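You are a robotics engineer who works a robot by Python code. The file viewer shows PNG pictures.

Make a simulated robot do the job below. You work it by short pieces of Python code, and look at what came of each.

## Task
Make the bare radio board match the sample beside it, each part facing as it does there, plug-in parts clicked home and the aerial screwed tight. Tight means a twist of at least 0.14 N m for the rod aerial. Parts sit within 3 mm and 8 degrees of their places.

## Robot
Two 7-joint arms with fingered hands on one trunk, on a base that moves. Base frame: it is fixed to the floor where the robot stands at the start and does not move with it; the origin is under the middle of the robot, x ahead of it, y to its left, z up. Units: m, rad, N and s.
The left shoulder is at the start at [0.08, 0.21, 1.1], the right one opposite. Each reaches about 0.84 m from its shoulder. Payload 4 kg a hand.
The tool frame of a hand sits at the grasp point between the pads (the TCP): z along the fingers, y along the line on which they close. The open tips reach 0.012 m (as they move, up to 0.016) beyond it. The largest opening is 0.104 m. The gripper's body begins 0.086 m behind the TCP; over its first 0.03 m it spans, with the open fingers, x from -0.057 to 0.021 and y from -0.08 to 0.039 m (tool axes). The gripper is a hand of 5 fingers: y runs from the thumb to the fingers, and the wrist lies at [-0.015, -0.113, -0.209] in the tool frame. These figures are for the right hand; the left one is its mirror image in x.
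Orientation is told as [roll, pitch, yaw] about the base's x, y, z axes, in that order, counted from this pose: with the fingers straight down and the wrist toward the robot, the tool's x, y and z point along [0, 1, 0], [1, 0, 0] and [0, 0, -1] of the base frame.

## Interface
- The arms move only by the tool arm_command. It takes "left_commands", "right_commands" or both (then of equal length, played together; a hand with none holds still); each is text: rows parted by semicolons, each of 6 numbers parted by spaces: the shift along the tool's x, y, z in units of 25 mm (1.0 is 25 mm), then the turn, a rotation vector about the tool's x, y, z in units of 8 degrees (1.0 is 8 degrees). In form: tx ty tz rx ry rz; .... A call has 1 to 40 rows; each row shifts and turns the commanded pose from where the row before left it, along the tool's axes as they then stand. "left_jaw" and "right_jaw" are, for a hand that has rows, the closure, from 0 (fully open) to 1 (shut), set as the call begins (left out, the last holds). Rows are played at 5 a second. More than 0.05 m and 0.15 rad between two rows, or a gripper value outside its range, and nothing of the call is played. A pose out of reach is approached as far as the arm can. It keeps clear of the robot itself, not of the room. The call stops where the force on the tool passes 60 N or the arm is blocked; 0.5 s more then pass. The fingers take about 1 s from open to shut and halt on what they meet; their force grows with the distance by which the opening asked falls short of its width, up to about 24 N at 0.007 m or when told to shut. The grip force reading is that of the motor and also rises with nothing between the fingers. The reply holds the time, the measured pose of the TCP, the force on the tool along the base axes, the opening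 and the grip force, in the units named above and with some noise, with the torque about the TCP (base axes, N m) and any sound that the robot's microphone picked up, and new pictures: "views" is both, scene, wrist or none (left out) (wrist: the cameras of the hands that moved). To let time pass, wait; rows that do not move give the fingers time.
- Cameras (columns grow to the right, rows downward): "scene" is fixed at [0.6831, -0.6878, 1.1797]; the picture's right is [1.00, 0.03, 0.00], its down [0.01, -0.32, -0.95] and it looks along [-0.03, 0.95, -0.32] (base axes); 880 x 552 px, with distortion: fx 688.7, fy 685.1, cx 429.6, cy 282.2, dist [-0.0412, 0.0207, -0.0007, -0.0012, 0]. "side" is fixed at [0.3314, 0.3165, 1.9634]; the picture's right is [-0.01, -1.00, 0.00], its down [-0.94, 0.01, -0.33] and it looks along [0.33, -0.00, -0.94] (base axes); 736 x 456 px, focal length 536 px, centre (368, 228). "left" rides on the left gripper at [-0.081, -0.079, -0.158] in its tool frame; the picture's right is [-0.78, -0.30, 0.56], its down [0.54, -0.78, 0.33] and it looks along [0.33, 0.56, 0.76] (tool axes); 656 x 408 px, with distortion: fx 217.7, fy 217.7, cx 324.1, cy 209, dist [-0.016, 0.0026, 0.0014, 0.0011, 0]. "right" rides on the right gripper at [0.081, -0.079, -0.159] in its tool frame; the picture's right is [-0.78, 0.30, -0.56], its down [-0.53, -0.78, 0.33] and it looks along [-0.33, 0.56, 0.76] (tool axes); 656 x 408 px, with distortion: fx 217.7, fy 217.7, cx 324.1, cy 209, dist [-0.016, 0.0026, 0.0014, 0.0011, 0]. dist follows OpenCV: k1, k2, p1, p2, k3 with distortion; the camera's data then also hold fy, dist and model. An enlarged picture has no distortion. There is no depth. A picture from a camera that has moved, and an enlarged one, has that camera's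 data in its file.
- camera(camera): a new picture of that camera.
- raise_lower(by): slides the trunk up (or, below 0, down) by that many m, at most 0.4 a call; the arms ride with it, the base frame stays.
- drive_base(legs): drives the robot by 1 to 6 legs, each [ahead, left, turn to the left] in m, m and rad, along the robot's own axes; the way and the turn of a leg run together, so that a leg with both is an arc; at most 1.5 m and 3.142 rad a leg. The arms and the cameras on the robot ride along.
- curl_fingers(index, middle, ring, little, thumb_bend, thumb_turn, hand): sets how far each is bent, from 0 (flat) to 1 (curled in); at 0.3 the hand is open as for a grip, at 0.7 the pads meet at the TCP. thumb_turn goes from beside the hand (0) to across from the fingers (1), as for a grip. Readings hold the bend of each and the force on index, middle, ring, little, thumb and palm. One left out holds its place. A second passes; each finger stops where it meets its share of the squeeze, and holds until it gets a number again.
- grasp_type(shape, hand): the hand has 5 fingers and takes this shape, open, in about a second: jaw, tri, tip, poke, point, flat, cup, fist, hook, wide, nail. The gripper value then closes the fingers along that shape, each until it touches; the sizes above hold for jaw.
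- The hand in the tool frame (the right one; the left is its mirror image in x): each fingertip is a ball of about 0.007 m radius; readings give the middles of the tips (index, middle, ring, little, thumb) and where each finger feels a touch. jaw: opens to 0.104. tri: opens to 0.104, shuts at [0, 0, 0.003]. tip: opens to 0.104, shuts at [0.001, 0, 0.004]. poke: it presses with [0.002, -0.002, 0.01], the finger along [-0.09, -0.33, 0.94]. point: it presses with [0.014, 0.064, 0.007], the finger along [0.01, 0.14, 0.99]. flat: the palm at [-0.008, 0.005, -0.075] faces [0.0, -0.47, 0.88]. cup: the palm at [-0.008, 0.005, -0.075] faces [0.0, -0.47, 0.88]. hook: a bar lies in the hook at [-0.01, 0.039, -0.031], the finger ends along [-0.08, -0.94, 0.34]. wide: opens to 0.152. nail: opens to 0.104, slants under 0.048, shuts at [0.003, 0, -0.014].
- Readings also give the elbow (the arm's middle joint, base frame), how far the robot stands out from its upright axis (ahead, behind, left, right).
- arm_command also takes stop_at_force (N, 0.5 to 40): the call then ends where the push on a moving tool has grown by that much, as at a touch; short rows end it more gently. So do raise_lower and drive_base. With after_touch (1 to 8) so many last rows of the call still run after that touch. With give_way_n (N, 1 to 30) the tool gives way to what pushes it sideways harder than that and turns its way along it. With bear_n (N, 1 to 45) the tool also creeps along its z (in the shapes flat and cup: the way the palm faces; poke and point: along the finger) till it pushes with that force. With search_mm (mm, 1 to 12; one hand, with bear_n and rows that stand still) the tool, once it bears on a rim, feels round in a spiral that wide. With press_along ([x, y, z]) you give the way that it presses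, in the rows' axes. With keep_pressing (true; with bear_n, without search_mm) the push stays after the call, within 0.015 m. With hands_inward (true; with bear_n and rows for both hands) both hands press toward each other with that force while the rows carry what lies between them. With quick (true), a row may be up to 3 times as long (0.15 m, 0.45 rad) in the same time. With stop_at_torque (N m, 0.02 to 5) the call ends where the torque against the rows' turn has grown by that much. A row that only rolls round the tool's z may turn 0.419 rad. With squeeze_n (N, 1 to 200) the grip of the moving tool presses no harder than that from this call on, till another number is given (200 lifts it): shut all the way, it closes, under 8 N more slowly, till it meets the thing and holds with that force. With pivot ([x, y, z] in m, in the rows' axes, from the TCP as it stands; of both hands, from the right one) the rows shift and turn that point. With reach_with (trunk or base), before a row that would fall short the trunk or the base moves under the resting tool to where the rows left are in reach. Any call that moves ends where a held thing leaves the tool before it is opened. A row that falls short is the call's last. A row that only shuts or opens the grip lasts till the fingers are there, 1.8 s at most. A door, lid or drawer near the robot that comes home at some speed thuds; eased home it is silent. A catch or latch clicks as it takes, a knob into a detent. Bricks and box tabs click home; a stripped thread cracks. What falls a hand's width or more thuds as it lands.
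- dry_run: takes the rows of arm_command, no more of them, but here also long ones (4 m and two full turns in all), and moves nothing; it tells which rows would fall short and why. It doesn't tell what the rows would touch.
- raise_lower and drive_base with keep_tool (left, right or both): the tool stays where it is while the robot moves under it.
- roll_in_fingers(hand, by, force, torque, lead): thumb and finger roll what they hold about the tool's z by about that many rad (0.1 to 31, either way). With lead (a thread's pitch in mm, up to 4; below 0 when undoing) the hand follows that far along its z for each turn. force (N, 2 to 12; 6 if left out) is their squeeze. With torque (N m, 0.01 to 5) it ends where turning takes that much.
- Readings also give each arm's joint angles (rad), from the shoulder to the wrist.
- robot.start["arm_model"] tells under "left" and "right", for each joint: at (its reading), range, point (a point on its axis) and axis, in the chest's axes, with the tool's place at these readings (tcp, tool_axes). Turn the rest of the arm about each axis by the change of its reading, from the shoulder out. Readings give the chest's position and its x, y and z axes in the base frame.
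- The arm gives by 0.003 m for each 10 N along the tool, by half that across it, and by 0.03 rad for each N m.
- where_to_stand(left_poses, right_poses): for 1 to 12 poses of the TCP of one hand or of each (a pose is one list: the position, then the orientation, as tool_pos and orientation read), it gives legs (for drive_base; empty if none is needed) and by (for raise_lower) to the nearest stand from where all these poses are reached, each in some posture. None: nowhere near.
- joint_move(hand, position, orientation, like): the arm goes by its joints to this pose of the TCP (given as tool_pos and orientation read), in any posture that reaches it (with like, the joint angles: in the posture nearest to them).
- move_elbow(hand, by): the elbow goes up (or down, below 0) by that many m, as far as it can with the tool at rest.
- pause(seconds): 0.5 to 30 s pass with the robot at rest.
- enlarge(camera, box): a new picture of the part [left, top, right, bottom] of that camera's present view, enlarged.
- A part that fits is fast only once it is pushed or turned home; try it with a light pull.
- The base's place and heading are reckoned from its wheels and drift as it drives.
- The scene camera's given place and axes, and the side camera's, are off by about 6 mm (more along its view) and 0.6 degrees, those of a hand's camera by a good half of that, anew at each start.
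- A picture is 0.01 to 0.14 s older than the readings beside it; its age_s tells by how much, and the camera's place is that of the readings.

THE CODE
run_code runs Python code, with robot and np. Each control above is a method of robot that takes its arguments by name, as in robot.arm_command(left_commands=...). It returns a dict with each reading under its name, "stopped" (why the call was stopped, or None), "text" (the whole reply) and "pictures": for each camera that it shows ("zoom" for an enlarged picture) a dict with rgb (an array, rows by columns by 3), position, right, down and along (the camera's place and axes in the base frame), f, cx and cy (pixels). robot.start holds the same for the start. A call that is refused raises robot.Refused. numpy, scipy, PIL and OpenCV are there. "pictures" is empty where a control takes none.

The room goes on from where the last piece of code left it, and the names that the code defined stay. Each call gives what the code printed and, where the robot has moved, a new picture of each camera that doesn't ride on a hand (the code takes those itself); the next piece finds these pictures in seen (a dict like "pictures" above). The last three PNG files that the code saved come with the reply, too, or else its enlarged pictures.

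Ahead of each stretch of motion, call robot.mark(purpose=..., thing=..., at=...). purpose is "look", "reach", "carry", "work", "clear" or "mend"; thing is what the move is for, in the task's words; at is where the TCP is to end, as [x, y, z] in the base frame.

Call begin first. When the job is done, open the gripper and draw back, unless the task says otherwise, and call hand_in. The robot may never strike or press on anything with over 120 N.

Request:
begin()

```text
The code runs in /workdir/runs/start0.
clock: 0.0
left_tool_pos: [0.4183, 0.3552, 1.0315]
left_orientation: [-0.002, 0.0, 0.001]
left_wrist_force: [-0.3, -0.4, -0.3]
left_moment: [0.02, 0.03, 0.01]
left_width: 0.1035
left_grip_force: 0.3
left_shape: jaw
left_bend: [0.3, 0.3, 0.3, 0.3, 0.3, 0.97]
left_finger forces: [0.1, 0.0, 0.0, 0.1, 0.0, 0.0]
left_fingertips: [[-0.0053, 0.0576, 0.003], [0.0114, 0.0592, 0.0044], [0.0285, 0.0597, 0.0006], [0.0431, 0.0571, -0.0199], [-0.0004, -0.059, 0.0022]]
left_joint angles: [1.145, 1.234, -0.569, 1.932, 1.147, -2.012, 0.307]
left_elbow: [0.1835, 0.4671, 0.981]
right_tool_pos: [0.4833, -0.0424, 1.0121]
right_orientation: [-0.002, 0.002, -0.001]
right_wrist_force: [0.7, -0.9, 0.1]
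right_moment: [0.01, -0.04, -0.03]
right_width: 0.1035
right_grip_force: 0.1
right_shape: jaw
right_bend: [0.3, 0.3, 0.3, 0.3, 0.3, 0.97]
right_finger forces: [0.1, 0.1, 0.0, 0.1, 0.1, 0.0]
right_fingertips: [[0.0062, 0.0582, 0.003], [-0.0109, 0.0589, 0.004], [-0.0283, 0.0598, 0.0005], [-0.0429, 0.056, -0.0191], [0.0001, -0.0594, 0.0022]]
right_joint angles: [-0.859, 1.121, 0.457, 1.78, -0.805, -2.014, -0.148]
right_elbow: [0.2452, -0.0076, 0.951]
trunk travel left (down, up): [-0.475, 0.365]
robot x, y, heading: [0.0014, 0.0022, -0.002]
stands out: [0.559, 0.27, 0.54, 0.299]
chest position: [0.0031, 0.0004, 1.1002]
chest axes: [[1.0, 0.0, -0.0023], [0.0, 1.0, -0.0016], [0.0023, 0.0016, 1.0]]
at 0 s; pictures: scene, side
```

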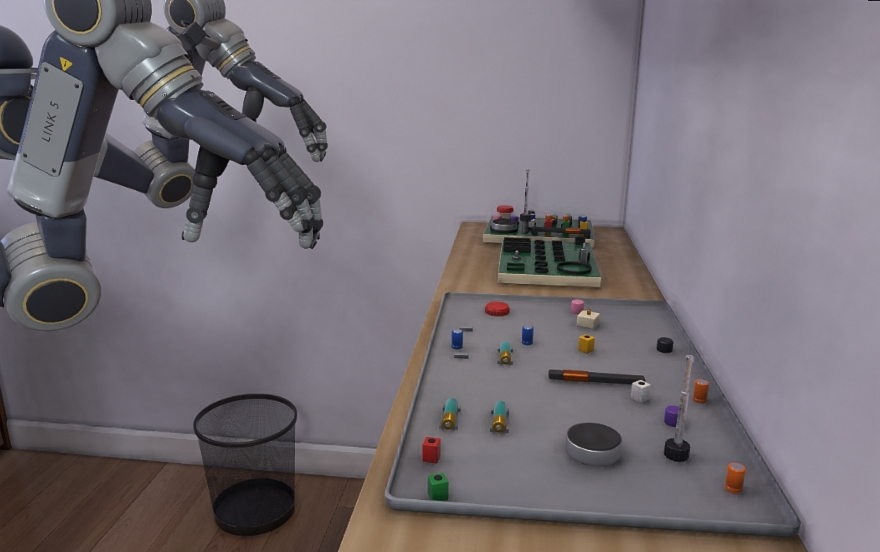

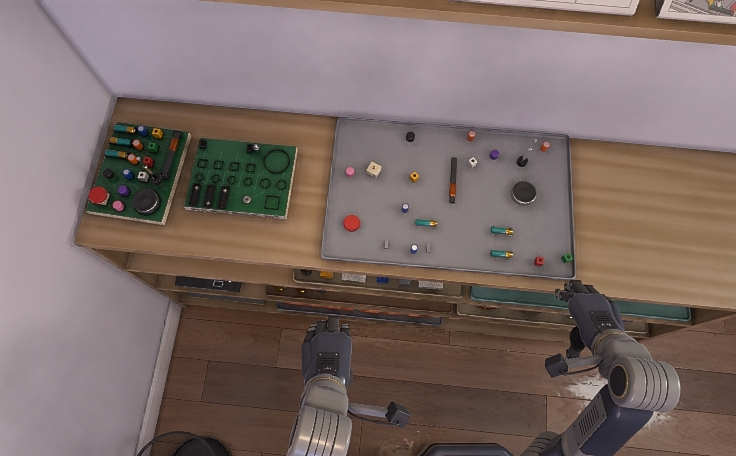

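```python
from PIL import Image
import os, json
print(robot.start.keys())
print(robot.start['arm_model'])
for k,v in robot.start['pictures'].items(): print(k,{a:b for a,b in v.items() if a!='rgb'})
def save(p,name):
    Image.fromarray(np.asarray(p['rgb']).astype(np.uint8)).save(name)
Z={}
Z['sample']=robot.enlarge(camera='side',box=[75,110,205,235])['pictures']['zoom']
Z['bare']=robot.enlarge(camera='side',box=[175,120,305,235])['pictures']['zoom']
Z['boards_scene']=robot.enlarge(camera='scene',box=[470,160,620,300])['pictures']['zoom']
for k in Z: save(Z[k],k+'.png'); print(k,Z[k]['rgb'].shape,{a:b for a,b in Z[k].items() if a!='rgb'})
```

```text
dict_keys(['stopped', 'text', 'clock', 'left_tool_pos', 'left_orientation', 'left_wrist_force', 'left_moment', 'left_width', 'left_grip_force', 'left_shape', 'left_bend', 'left_finger forces', 'left_fingertips', 'left_joint angles', 'left_elbow', 'right_tool_pos', 'right_orientation', 'right_wrist_force', 'right_moment', 'right_width', 'right_grip_force', 'right_shape', 'right_bend', 'right_finger forces', 'right_fingertips', 'right_joint angles', 'right_elbow', 'trunk travel left (down, up)', 'robot x, y, heading', 'stands out', 'chest position', 'chest axes', 'pictures', 'arm_model'])
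{'left': {'at': [1.14511, 1.23342, -0.56898, 1.93156, 1.14633, -2.01324, 0.30735], 'range': [[-1.8675, 1.8675], [-1.15192, 2.16421], [-2.56563, 2.56563], [0.03491, 2.56563], [-2.86234, 2.86234], [-2.00713, 2.00713], [-3.00197, 3.00197]], 'point': [[0.0773, 0.2081, 0.0706], [0.0775, 0.2083, 0.0006], [0.1126, 0.2857, -0.029], [0.1825, 0.4656, -0.1139], [0.212, 0.4229, -0.0307], [0.2991, 0.3668, 0.145], [0.3414, 0.3669, 0.0892]], 'axis': [[-0.0023, -0.0016, 1.0], [0.9108, -0.4129, 0.0014], [-0.3904, -0.86, 0.3287], [0.6949, -0.5094, -0.5076], [-0.4273, 0.2753, -0.8612], [-0.241, -0.9527, -0.185], [-0.6046, -0.0018, 0.7965]], 'slides': [False, False, False, False, False, False, False], 'tcp': [0.4133, 0.3522, -0.0639], 'tool_axes': [[0.0, 1.0, 0.0022], [1.0, 0.0, 0.0035], [0.0035, 0.0022, -1.0]]}, 'right': {'at': [-0.85923, 1.11998, 0.45763, 1.78006, -0.80407, -2.01341, -0.1487], 'range': [[-1.8675, 1.8675], [-1.15192, 2.16421], [-2.56563, 2.56563], [0.03491, 2.56563], [-2.86234, 2.86234], [-2.00713, 2.00713], [-3.00197, 3.00197]], 'point': [[0.0773, -0.2119, 0.0699], [0.0775, -0.2117, -0.0001], [0.1305, -0.1503, -0.039], [0.2424, -0.0071, -0.1462], [0.2719, -0.0335, -0.0565], [0.3642, -0.0612, 0.1233], [0.4065, -0.0611, 0.0675]], 'axis': [[0.0023, 0.0016, -1.0], [0.7574, -0.653, 0.0007], [0.5888, 0.6824, -0.4332], [0.5547, -0.7309, -0.3975], [0.4528, -0.1357, 0.8813], [-0.1178, -0.9888, -0.0917], [0.6047, 0.0018, -0.7965]], 'slides': [False, False, False, False, False, False, False], 'tcp': [0.4784, -0.0458, -0.0855], 'tool_axes': [[-0.0001, 1.0, 0.0022], [1.0, 0.0001, 0.0036], [0.0036, 0.0022, -1.0]]}}
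scene {'position': array([ 0.6831, -0.6878,  1.1797]), 'right': array([0.9996, 0.028 , 0.    ]), 'down': array([ 0.0089, -0.317 , -0.9484]), 'along': array([-0.0266,  0.948 , -0.3172]), 'f': 688.7, 'cx': 429.6, 'cy': 282.2, 'fy': 685.1, 'dist': array([-0.0412,  0.0207, -0.0007, -0.0012,  0.    ]), 'model': 'radial', 'age_s': 0.077}
right {'position': array([0.4048, 0.0383, 1.1723]), 'right': array([ 0.2955, -0.7756,  0.5578]), 'down': array([-0.7772, -0.5347, -0.3318]), 'along': array([ 0.5557, -0.3354, -0.7608]), 'f': 217.7, 'cx': 324.1, 'cy': 209.0, 'fy': 217.7, 'dist': array([-0.016 ,  0.0026,  0.0014,  0.0011,  0.    ]), 'model': 'radial', 'age_s': 0.029}
left {'position': array([0.3395, 0.274 , 1.1917]), 'right': array([-0.2961, -0.7769, -0.5557]), 'down': array([-0.7778,  0.5338, -0.3319]), 'along': array([ 0.5545,  0.334 , -0.7623]), 'f': 217.7, 'cx': 324.1, 'cy': 209.0, 'fy': 217.7, 'dist': array([-0.016 ,  0.0026,  0.0014,  0.0011,  0.    ]), 'model': 'radial', 'age_s': 0.031}
side {'position': array([0.3314, 0.3165, 1.9634]), 'right': array([-0.0062, -1.    ,  0.    ]), 'down': array([-0.943 ,  0.0058, -0.3328]), 'along': array([ 0.3327, -0.0021, -0.943 ]), 'f': 536.1, 'cx': 368.0, 'cy': 228.0, 'age_s': 0.122}
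sample (456, 736, 3) {'position': array([0.3314, 0.3165, 1.9634]), 'right': array([-0.0062, -1.    ,  0.    ]), 'down': array([-0.943 ,  0.0058, -0.3328]), 'along': array([ 0.3327, -0.0021, -0.943 ]), 'f': 1955.9, 'cx': 1199.7, 'cy': 430.5, 'age_s': 0.122}
bare (456, 736, 3) {'position': array([0.3314, 0.3165, 1.9634]), 'right': array([-0.0062, -1.    ,  0.    ]), 'down': array([-0.943 ,  0.0058, -0.3328]), 'along': array([ 0.3327, -0.0021, -0.943 ]), 'f': 2125.9, 'cx': 875.5, 'cy': 428.2, 'age_s': 0.122}
boards_scene (548, 880, 3) {'position': array([ 0.6831, -0.6878,  1.1797]), 'right': array([0.9996, 0.028 , 0.    ]), 'down': array([ 0.0089, -0.317 , -0.9484]), 'along': array([-0.0266,  0.948 , -0.3172]), 'f': 2671.5, 'cx': -9.7, 'cy': 478.3, 'age_s': 0.077}
at 0 s; pictures: sample.png, bare.png, boards_scene.png
```

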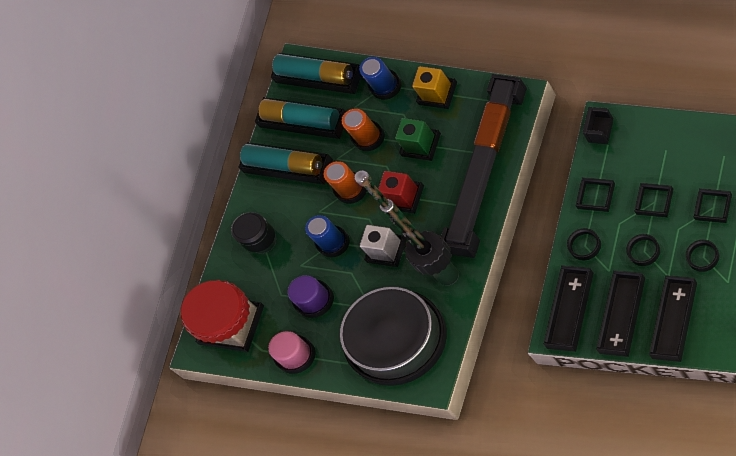

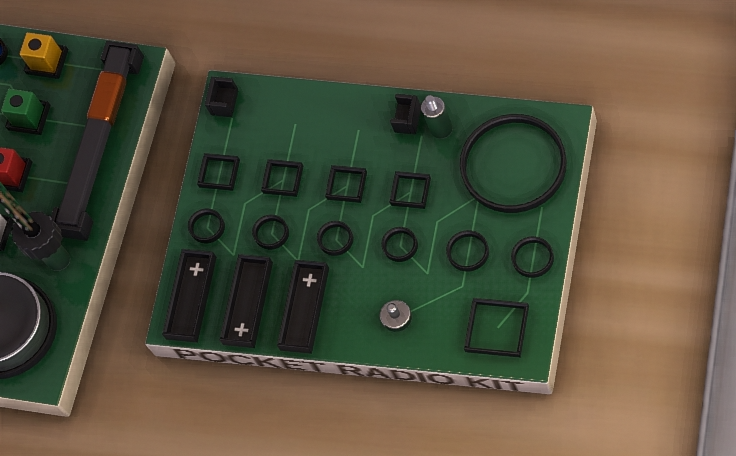

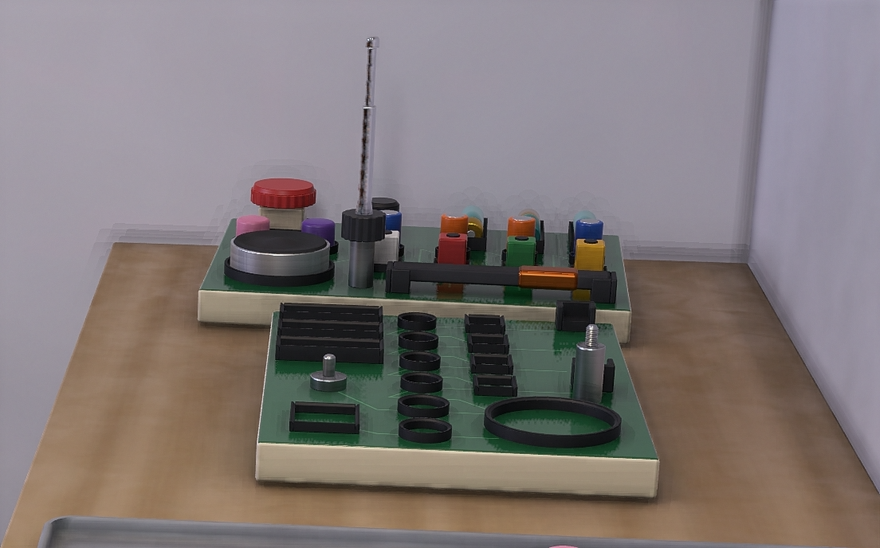

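```python
def zoom(cam,box,name=None):
    p=robot.enlarge(camera=cam,box=[int(round(b)) for b in box])['pictures']['zoom']
    if name: save(p,name+'.png'); Z[name]=p
    return p
zoom('side',[100,115,190,171],'s1')
zoom('side',[80,165,175,224],'s2')
zoom('scene',[478,190,600,250],'s3')
```

```text
at 0 s; pictures: s1.png, s2.png, s3.png
```

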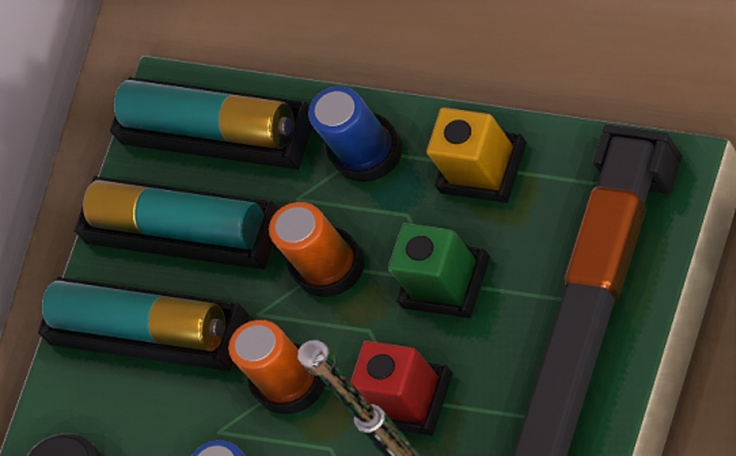

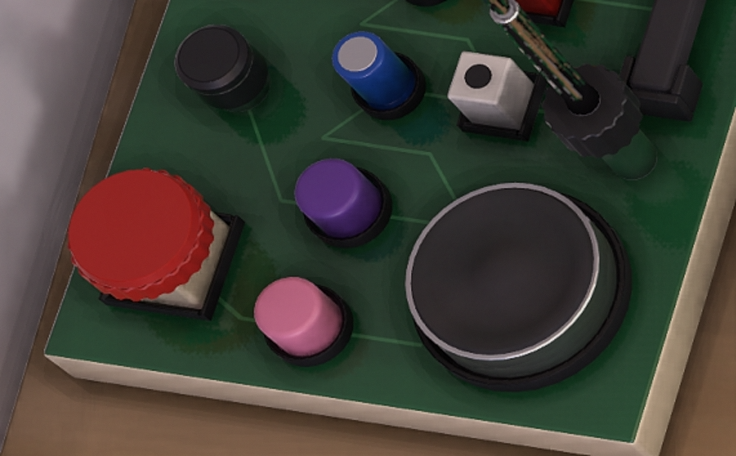

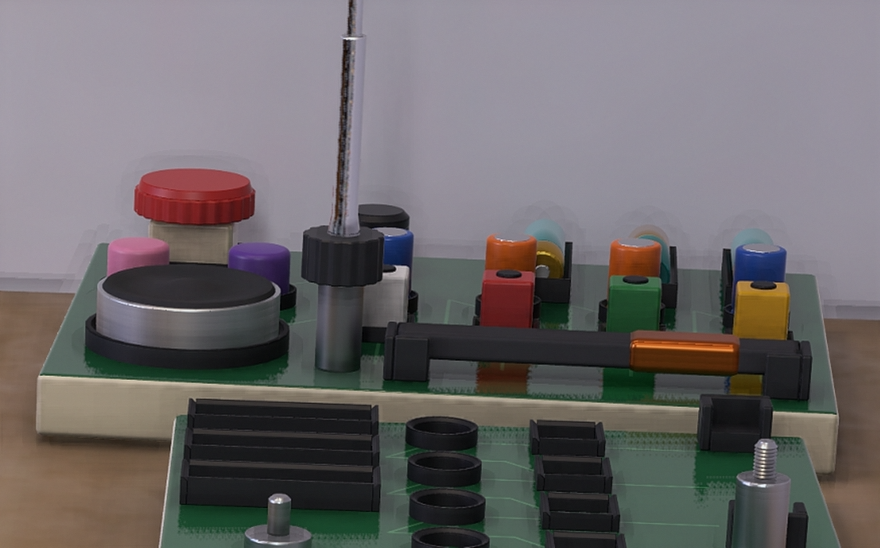

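```python
zoom('side',[335,120,465,200],'t1')
zoom('side',[335,190,465,270],'t2')
zoom('side',[440,120,580,207],'t3')
```

```text
at 0 s; pictures: t1.png, t2.png, t3.png
```

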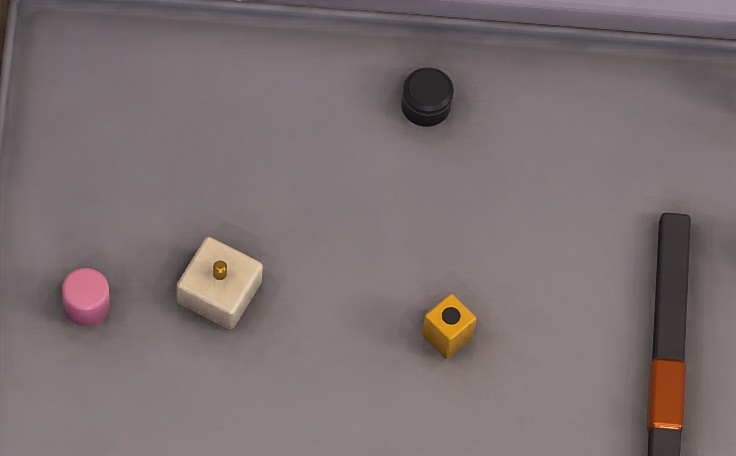

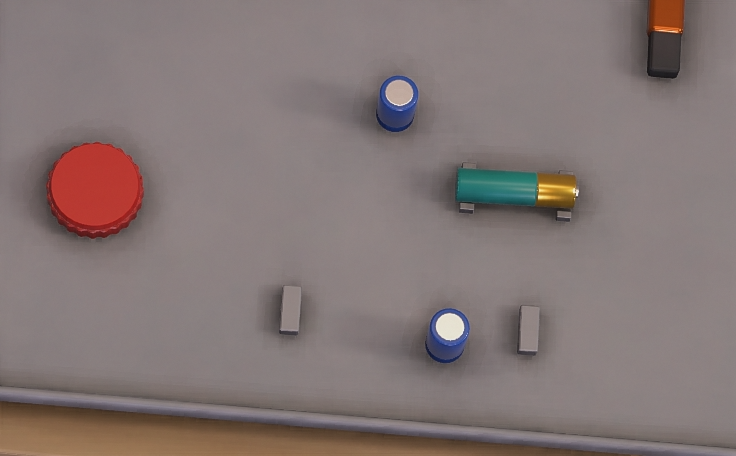

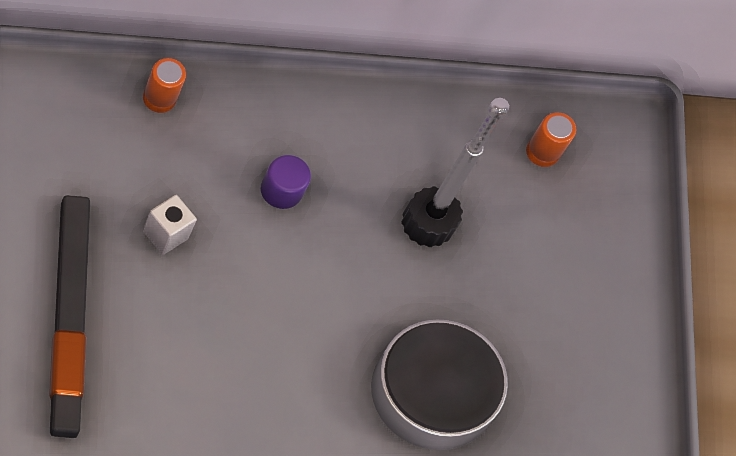

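```python
zoom('side',[470,205,585,277],'t4')
zoom('scene',[440,285,620,395],'t5')
zoom('scene',[540,330,760,500],'t6')
```

```text
at 0 s; pictures: t4.png, t5.png, t6.png
```

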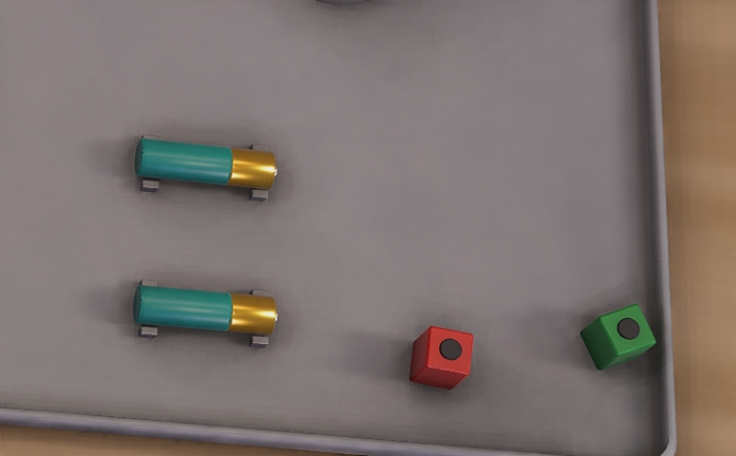

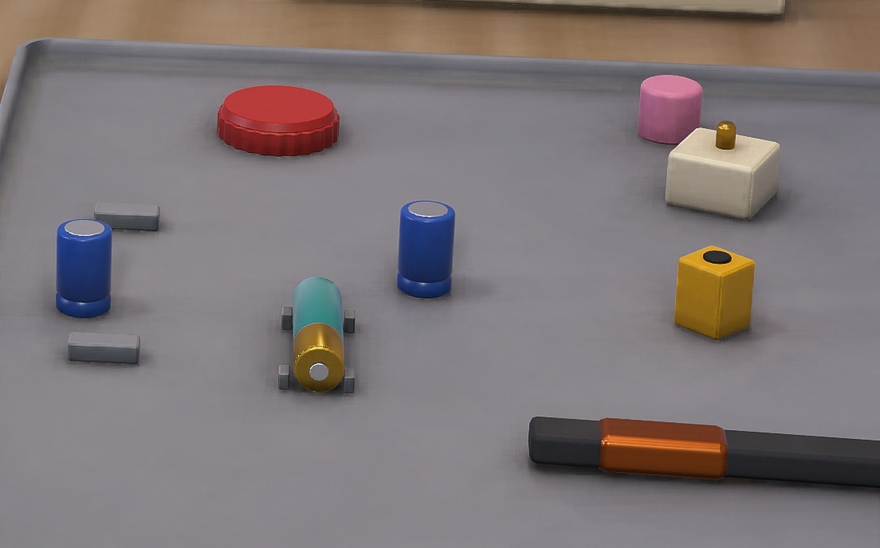

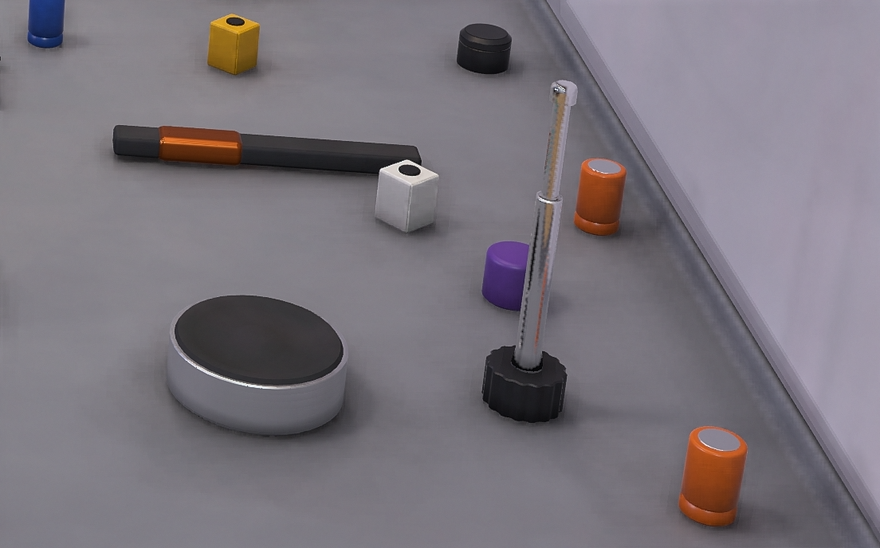

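```python
import cv2
from scipy.spatial.transform import Rotation as Rot
from scipy.optimize import least_squares
np.set_printoptions(precision=4,suppress=True,linewidth=150)
def ray(p,u,v):
    f=p['f']; fy=p.get('fy',f)
    if p.get('dist') is not None:
        K=np.array([[f,0,p['cx']],[0,fy,p['cy']],[0,0,1.]])
        x,y=cv2.undistortPoints(np.array([[[u,v]]],float),K,np.array(p['dist'],float))[0,0]
    else: x,y=(u-p['cx'])/f,(v-p['cy'])/fy
    d=np.array(p['right'])*x+np.array(p['down'])*y+np.array(p['along'])
    return np.array(p['position'],float),d/np.linalg.norm(d)
def proj(p,X):
    X=np.atleast_2d(X)-np.array(p['position'])
    c=np.stack([X@np.array(p['right']),X@np.array(p['down']),X@np.array(p['along'])],1)
    f=p['f']; fy=p.get('fy',f)
    x=c[:,0]/c[:,2]; y=c[:,1]/c[:,2]
    if p.get('dist') is not None:
        k1,k2,p1,p2,k3=p['dist']; r2=x*x+y*y; s=1+k1*r2+k2*r2*r2+k3*r2**3
        x,y=x*s+2*p1*x*y+p2*(r2+2*x*x), y*s+p1*(r2+2*y*y)+2*p2*x*y
    return np.stack([f*x+p['cx'],fy*y+p['cy']],1)
def onz(p,u,v,z):
    o,d=ray(p,u,v); return o+d*(z-o[2])/d[2]
def tri(*obs):
    A=np.zeros((3,3));b=np.zeros(3);R=[]
    for p,u,v in obs:
        o,d=ray(p,u,v);M=np.eye(3)-np.outer(d,d);A+=M;b+=M@o;R.append((o,M))
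    X=np.linalg.solve(A,b)
    return X,[round(float(np.linalg.norm(M@(X-o))),4) for o,M in R]
pairs={
'bareFR':(('bare',550,381),('boards_scene',257,444)),
'bareBR':(('bare',593,106),('boards_scene',658,459)),
'bareFL':(('bare',146,344),('boards_scene',273,312)),
'post':(('bare',433,102),('boards_scene',593,325)),
'pot':(('bare',393,309),('boards_scene',329,355)),
'sampFR':(('sample',451,406),('boards_scene',198,290)),
'sampBR':(('sample',548,81),('boards_scene',630,311)),
'yellow':(('t1',451,316),('t5',717,257)),
'blue1':(('t2',399,92),('t5',428,209)),
'blue2':(('t2',450,326),('t5',84,228)),
'redk':(('t2',96,184),('t5',279,104)),
'pink':(('t1',86,289),('t5',671,86)),
'tunerpin':(('t1',220,265),('t5',726,123)),
'white':(('t3',174,214),('t6',409,170)),
'or1':(('t3',169,72),('t6',603,166)),
'or2':(('t3',559,126),('t6',719,439)),
'spk':(('t3',445,376),('t6',259,338)),
'aertop':(('t3',500,104),('t6',565,84)),
'black':(('t1',428,88),('t6',485,34)),
}
for k,(a,b) in pairs.items():
    print(k,*tri((Z[a[0]],a[1],a[2]),(Z[b[0]],b[1],b[2])))
```

```text
bareFR [0.7737 0.5044 0.7986] [0.0007, 0.0007]
bareBR [0.9552 0.4861 0.7984] [0.0017, 0.0017]
bareFL [0.7984 0.7435 0.7988] [0.0007, 0.0007]
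post [0.9386 0.5757 0.8372] [0.0025, 0.0025]
pot [0.8138 0.5955 0.8158] [0.0018, 0.0018]
sampFR [0.7604 0.788  0.8001] [0.0008, 0.0008]
sampBR [0.9958 0.7518 0.7985] [0.0008, 0.0008]
yellow [0.8755 0.202  0.8025] [0.0026, 0.0026]
blue1 [0.7957 0.2266 0.8065] [0.0023, 0.0023]
blue2 [0.6948 0.2093 0.8066] [0.0021, 0.0021]
redk [0.761  0.3512 0.7927] [0.002, 0.002]
pink [0.8901 0.3556 0.7986] [0.002, 0.002]
tunerpin [0.8968 0.2989 0.8071] [0.002, 0.002]
white [0.914  0.0601 0.8021] [0.0029, 0.0029]
or1 [0.9854 0.0579 0.8059] [0.0028, 0.0028]
or2 [ 0.9571 -0.121   0.8053] [0.0035, 0.0035]
spk [ 0.8342 -0.0567  0.7989] [0.0032, 0.0032]
aertop [ 0.9201 -0.0635  0.8942] [0.0035, 0.0035]
black [0.9873 0.2073 0.7954] [0.0023, 0.0023]
at 0 s; pictures: none, as the robot has not moved
```

```python
from PIL import ImageDraw
def zoom_at(cam,X,mag=6.0,name=None,base=None,n=1):
    p0=base if base is not None else robot.start['pictures'][cam]
    u,v=proj(p0,X)[0]; H,W=p0['rgb'].shape[:2]
    w,h=W/mag,H/mag
    l=min(max(u-w/2,0),W-w); t=min(max(v-h/2,0),H-h)
    ps=[zoom(cam,[l,t,l+w,t+h]) for i in range(n)]
    p=dict(ps[0])
    if n>1: p['rgb']=np.mean([q['rgb'].astype(float) for q in ps],0).astype(np.uint8)
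    if name: save(p,name+'.png'); Z[name]=p
    return p
def ortho(p,o,eu,ev,ur,vr,res=0.00025):
    us=np.arange(ur[0],ur[1],res); vs=np.arange(vr[1],vr[0],-res)
    U,V=np.meshgrid(us,vs)
    X=o+U.reshape(-1,1)*eu+V.reshape(-1,1)*ev
    uv=proj(p,X).astype(np.float32)
    return cv2.remap(np.asarray(p['rgb']),uv[:,0].reshape(U.shape),uv[:,1].reshape(U.shape),cv2.INTER_CUBIC)
def gam(a,g=0.6): return (255*(np.asarray(a)/255.)**g).astype(np.uint8)
pb=zoom_at('side',[0.875,0.615,0.80],6,'bare6',n=3)
Image.fromarray(gam(cv2.resize(pb['rgb'],None,fx=2,fy=2,interpolation=cv2.INTER_CUBIC))).save('bare6.png')
pb2=zoom_at('scene',[0.875,0.60,0.805],6,'bare6s',n=3)
Image.fromarray(gam(cv2.resize(pb2['rgb'],None,fx=2,fy=2,interpolation=cv2.INTER_CUBIC))).save('bare6s.png')
print({a:b for a,b in pb.items() if a!='rgb'},{a:b for a,b in pb2.items() if a!='rgb'})
```

```text
{'position': array([0.3314, 0.3165, 1.9634]), 'right': array([-0.0062, -1.    ,  0.    ]), 'down': array([-0.943 ,  0.0058, -0.3328]), 'along': array([ 0.3327, -0.0021, -0.943 ]), 'f': 3208.2, 'cx': 1124.9, 'cy': 539.2, 'age_s': 0.122} {'position': array([ 0.6831, -0.6878,  1.1797]), 'right': array([0.9996, 0.028 , 0.    ]), 'down': array([ 0.0089, -0.317 , -0.9484]), 'along': array([-0.0266,  0.948 , -0.3172]), 'f': 4066.4, 'cx': -255.7, 'cy': 429.9, 'age_s': 0.077}
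at 0 s; pictures: bare6.png, bare6s.png
```

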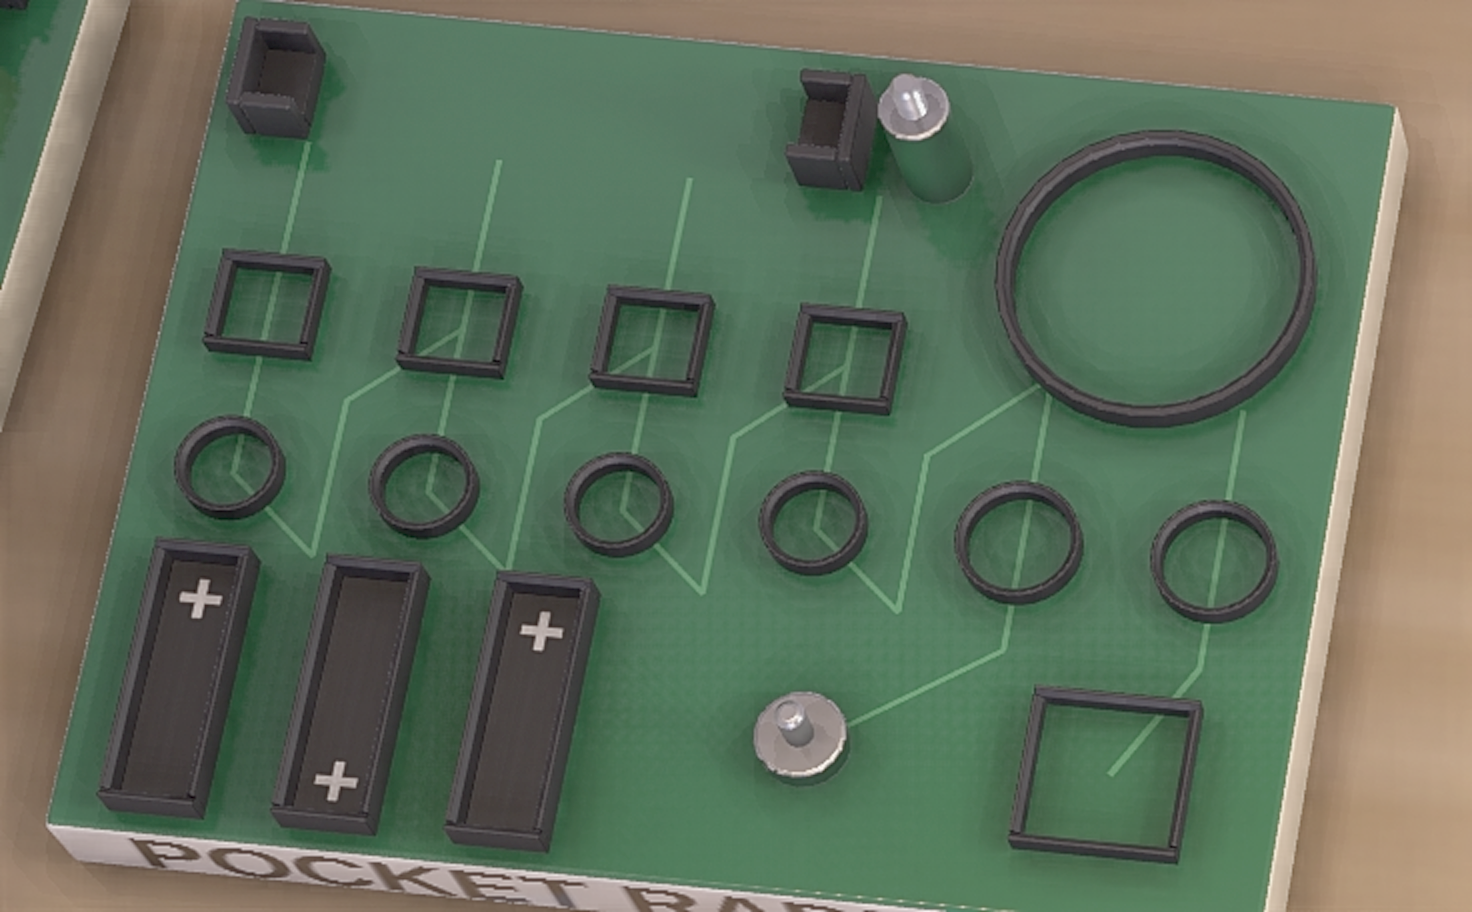

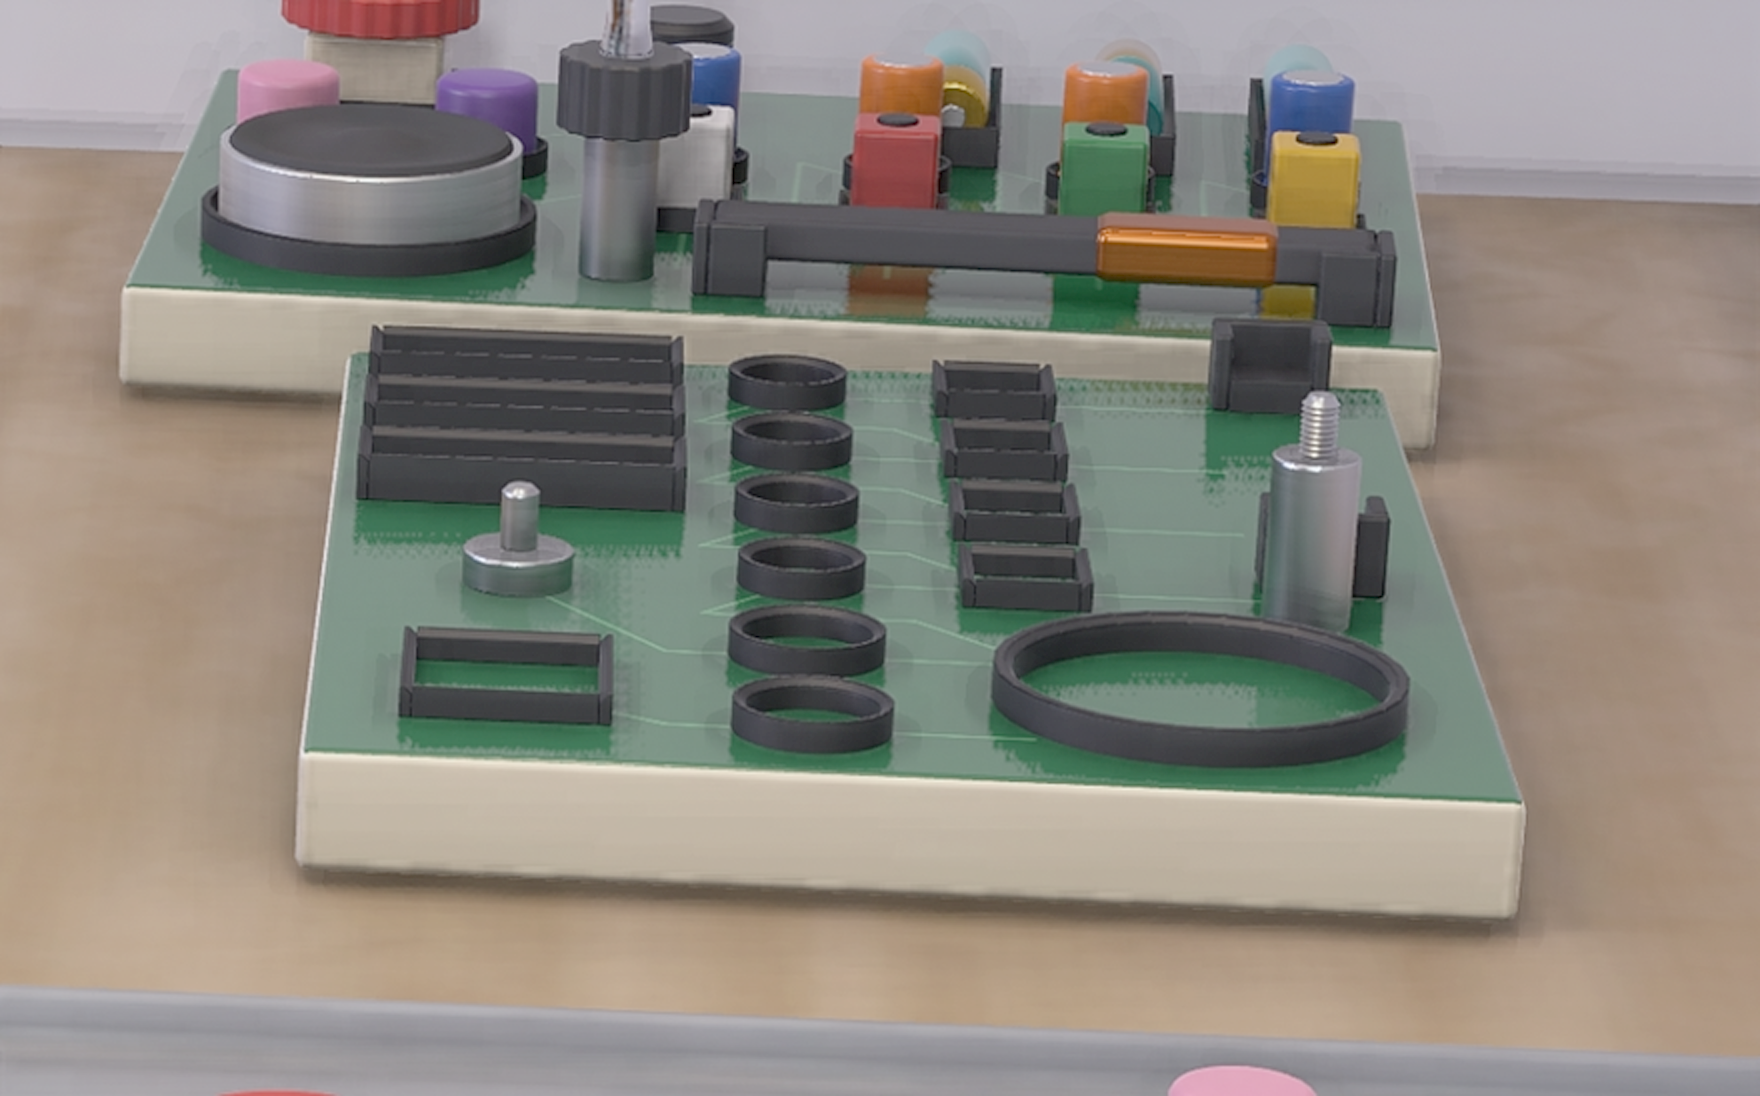

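```python
a=np.concatenate([robot.start['pictures']['left']['rgb'],robot.start['pictures']['right']['rgb']],0)
Image.fromarray(a).save('hands.png')
p=zoom_at('scene',[0.92,-0.063,0.84],4,'aer',n=3)
p2=zoom_at('scene',[0.83,0.79,0.87],6,'aer_s',n=3)
```

```text
at 0 s; pictures: hands.png, aer.png, aer_s.png
```

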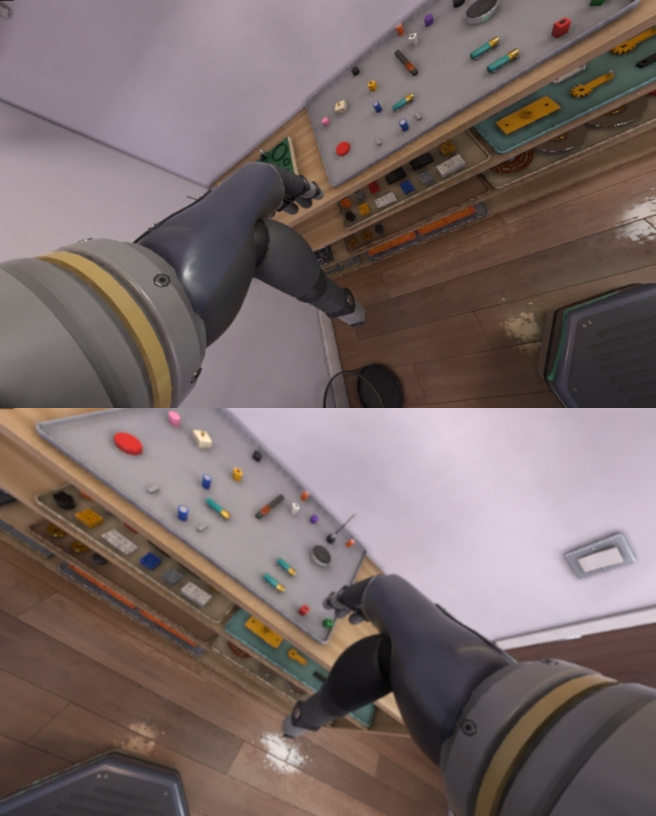

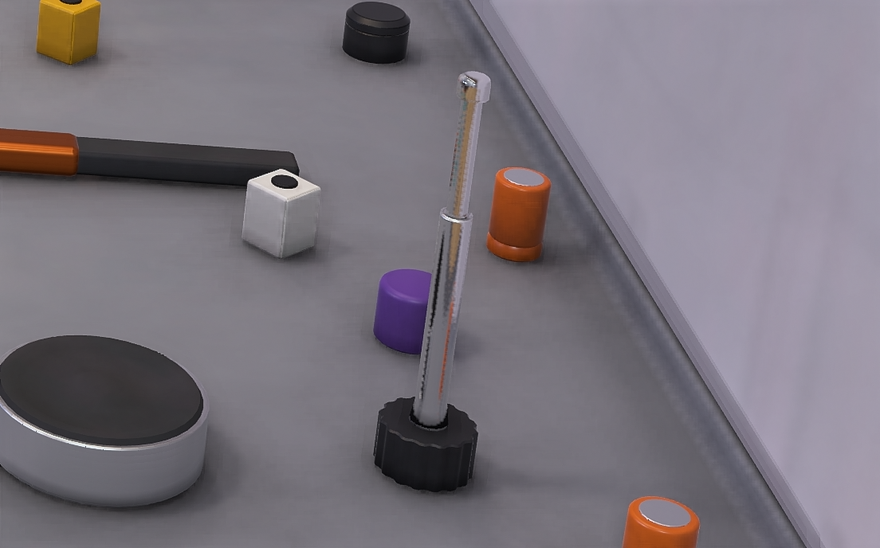

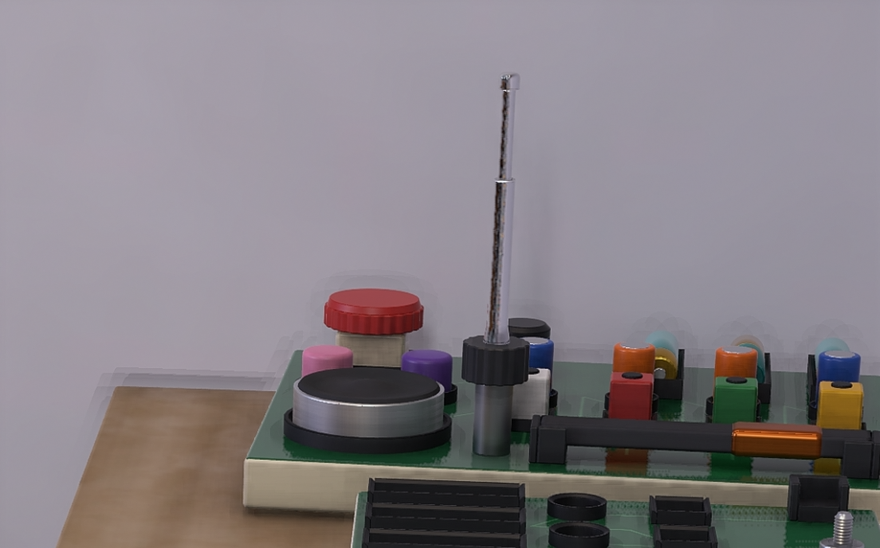

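```python
h=lambda x,y:((x-.5)/2,(y-.5)/2)
FR=np.array([0.7737,0.5044,0.7986]);BR=np.array([0.9552,0.4861,0.7984]);FL=np.array([0.7984,0.7435,0.7988])
ev=BR-FR; print(np.linalg.norm(ev),np.degrees(np.arctan2(ev[1],ev[0])))
eu=FR-FL; print(np.linalg.norm(eu),np.degrees(np.arctan2(eu[1],eu[0])))
th=np.radians(-5.85); ev=np.array([np.cos(th),np.sin(th),0]); eu=np.array([np.sin(th),-np.cos(th),0]); ez=np.array([0,0,1.])
BC=(FL+BR)/2
def b2(X): return np.round(1000*np.array([(X-BC)@eu,(X-BC)@ev,X[2]-BC[2]]),1)
S={'sq1':((267,298),(994,377)),'sq2':((460,317),(1004,436)),'sq3':((652,335),(1015,499)),'sq4':((845,353),(1026,562)),
'r1':((229,463),(787,372)),'r2':((423,481),(791,431)),'r3':((618,500),(796,493)),'r4':((812,518),(801,556)),'r5':((1018,538),(807,625)),'r6':((1213,557),(812,697)),
'spk':((1156,274),(1201,675)),'tun':((1106,770),(507,660)),'posttop':((913,107),(1315,456)),'stud':((905,84),(1320,396)),'pot':((800,733),(519,550)),'pottip':((790,714),(520,486))}
for k,(a,b) in S.items():
    X,e=tri((pb,*h(*a)),(pb2,*h(*b))); print(k,X,e,b2(X))
P0={'yellow':[0.8755,0.202,0.8025],'blue1':[0.7957,0.2266,0.8065],'blue2':[0.6948,0.2093,0.8066],'redk':[0.761,0.3512,0.7927],'pink':[0.8901,0.3556,0.7986],'tuner':[0.8968,0.2989,0.798],
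'white':[0.914,0.0601,0.8021],'or1':[0.9854,0.0579,0.8059],'or2':[0.9571,-0.121,0.8053],'spk':[0.8342,-0.0567,0.7989],'black':[0.9873,0.2073,0.7954]}
P0['purple']=onz(Z['t3'],289,174,0.7986);P0['aerial']=onz(Z['t3'],435,211,0.798)
P0['red']=onz(Z['t4'],451,349,0.802);P0['green']=onz(Z['t4'],628,328,0.802)
P0['batA']=onz(Z['t2'],517,188,0.789);P0['batB']=onz(Z['t4'],205,164,0.789);P0['batC']=onz(Z['t4'],205,309,0.789);P0['ferr']=onz(Z['t3'],71,314,0.79)
P0={k:np.array(v) for k,v in P0.items()}
ZP={}
for k,X in P0.items():
    ZP[k]={c:zoom_at(c,X,6,n=2) for c in ('side','scene')}
    print(k,X)
def crop(p,X,r=0.025,out=220,g=0.7,draw=None):
    c=proj(p,X)[0]; dist=(np.array(X)-p['position'])@np.array(p['along']); R=r*p['f']/dist
    s=out/(2*R); M=np.array([[s,0,out/2-s*c[0]],[0,s,out/2-s*c[1]]])
    im=gam(cv2.warpAffine(np.asarray(p['rgb']),M,(out,out),flags=cv2.INTER_CUBIC),g).copy()
    for item in (draw or []):
        pts,col=item
        uv=proj(p,pts)*s+M[:,2]
        for q in uv: cv2.circle(im,(int(round(q[0]*16)),int(round(q[1]*16))),10,col,-1,cv2.LINE_AA,4)
    return im,M
def sheet(ims,cols,name):
    H=max(i.shape[0] for i in ims);W=max(i.shape[1] for i in ims)
    rows=(len(ims)+cols-1)//cols; a=np.zeros((rows*H,cols*W,3),np.uint8)
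    for i,im in enumerate(ims): a[i//cols*H:i//cols*H+im.shape[0],i%cols*W:i%cols*W+im.shape[1]]=im
    Image.fromarray(a).save(name+'.png')
ks=list(P0)
sheet([crop(ZP[k][c],P0[k]-[0,0,0.007],0.03 if k not in('ferr',) else 0.06,300)[0] for k in ks[:10] for c in ('side','scene')],4,'p1')
sheet([crop(ZP[k][c],P0[k]-[0,0,0.007],0.03 if k not in('ferr',) else 0.06,300)[0] for k in ks[10:] for c in ('side','scene')],4,'p2')
```

```text
0.1824203387783281 -5.757472344444175
0.24037250258713047 -95.8979653462014
sq1 [0.9094 0.71   0.8043] [0.0007, 0.0007] [-98.   22.7   5.7]
sq2 [0.9052 0.671  0.8042] [0.0009, 0.0009] [-58.8  22.5   5.6]
sq3 [0.9013 0.6324 0.8038] [0.001, 0.001] [-20.   22.6   5.2]
sq4 [0.8971 0.5935 0.8042] [0.0012, 0.0012] [19.1 22.3  5.6]
r1 [0.8734 0.7142 0.8038] [0.0008, 0.0008] [-98.5 -13.5   5.2]
r2 [0.8694 0.6754 0.8036] [0.0008, 0.0008] [-59.5 -13.6   5. ]
r3 [0.8653 0.6365 0.8035] [0.001, 0.001] [-20.4 -13.7   4.9]
r4 [0.8611 0.5977 0.8037] [0.0011, 0.0011] [ 18.6 -13.8   5.1]
r5 [0.8567 0.5567 0.8042] [0.0014, 0.0014] [ 59.9 -14.1   5.6]
r6 [0.8525 0.518  0.8042] [0.0015, 0.0015] [ 98.8 -14.3   5.6]
spk [0.9148 0.5324 0.8038] [0.0016, 0.0016] [78.1 46.2  5.2]
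tun [0.8072 0.5367 0.8041] [0.0015, 0.0015] [ 84.8 -61.3   5.5]
posttop [0.9398 0.5782 0.8268] [0.001, 0.001] [30.  66.4 28.2]
stud [0.9396 0.5778 0.8368] [0.0012, 0.0012] [30.4 66.3 38.2]
pot [0.8149 0.5967 0.8046] [0.0012, 0.0012] [ 24.3 -59.8   6. ]
pottip [0.8144 0.5963 0.8156] [0.0013, 0.0013] [ 24.7 -60.2  17. ]
yellow [0.8755 0.202  0.8025]
blue1 [0.7957 0.2266 0.8065]
blue2 [0.6948 0.2093 0.8066]
redk [0.761  0.3512 0.7927]
pink [0.8901 0.3556 0.7986]
tuner [0.8968 0.2989 0.798 ]
white [0.914  0.0601 0.8021]
or1 [0.9854 0.0579 0.8059]
or2 [ 0.9571 -0.121   0.8053]
spk [ 0.8342 -0.0567  0.7989]
black [0.9873 0.2073 0.7954]
purple [0.9327 0.0051 0.7986]
aerial [ 0.9136 -0.0606  0.798 ]
red [ 0.6622 -0.0739  0.802 ]
green [ 0.6695 -0.1378  0.802 ]
batA [0.7574 0.1779 0.789 ]
batB [0.7367 0.0038 0.789 ]
batC [0.6814 0.0087 0.789 ]
ferr [0.8664 0.1086 0.79  ]
at 0 s; pictures: p1.png, p2.png
```

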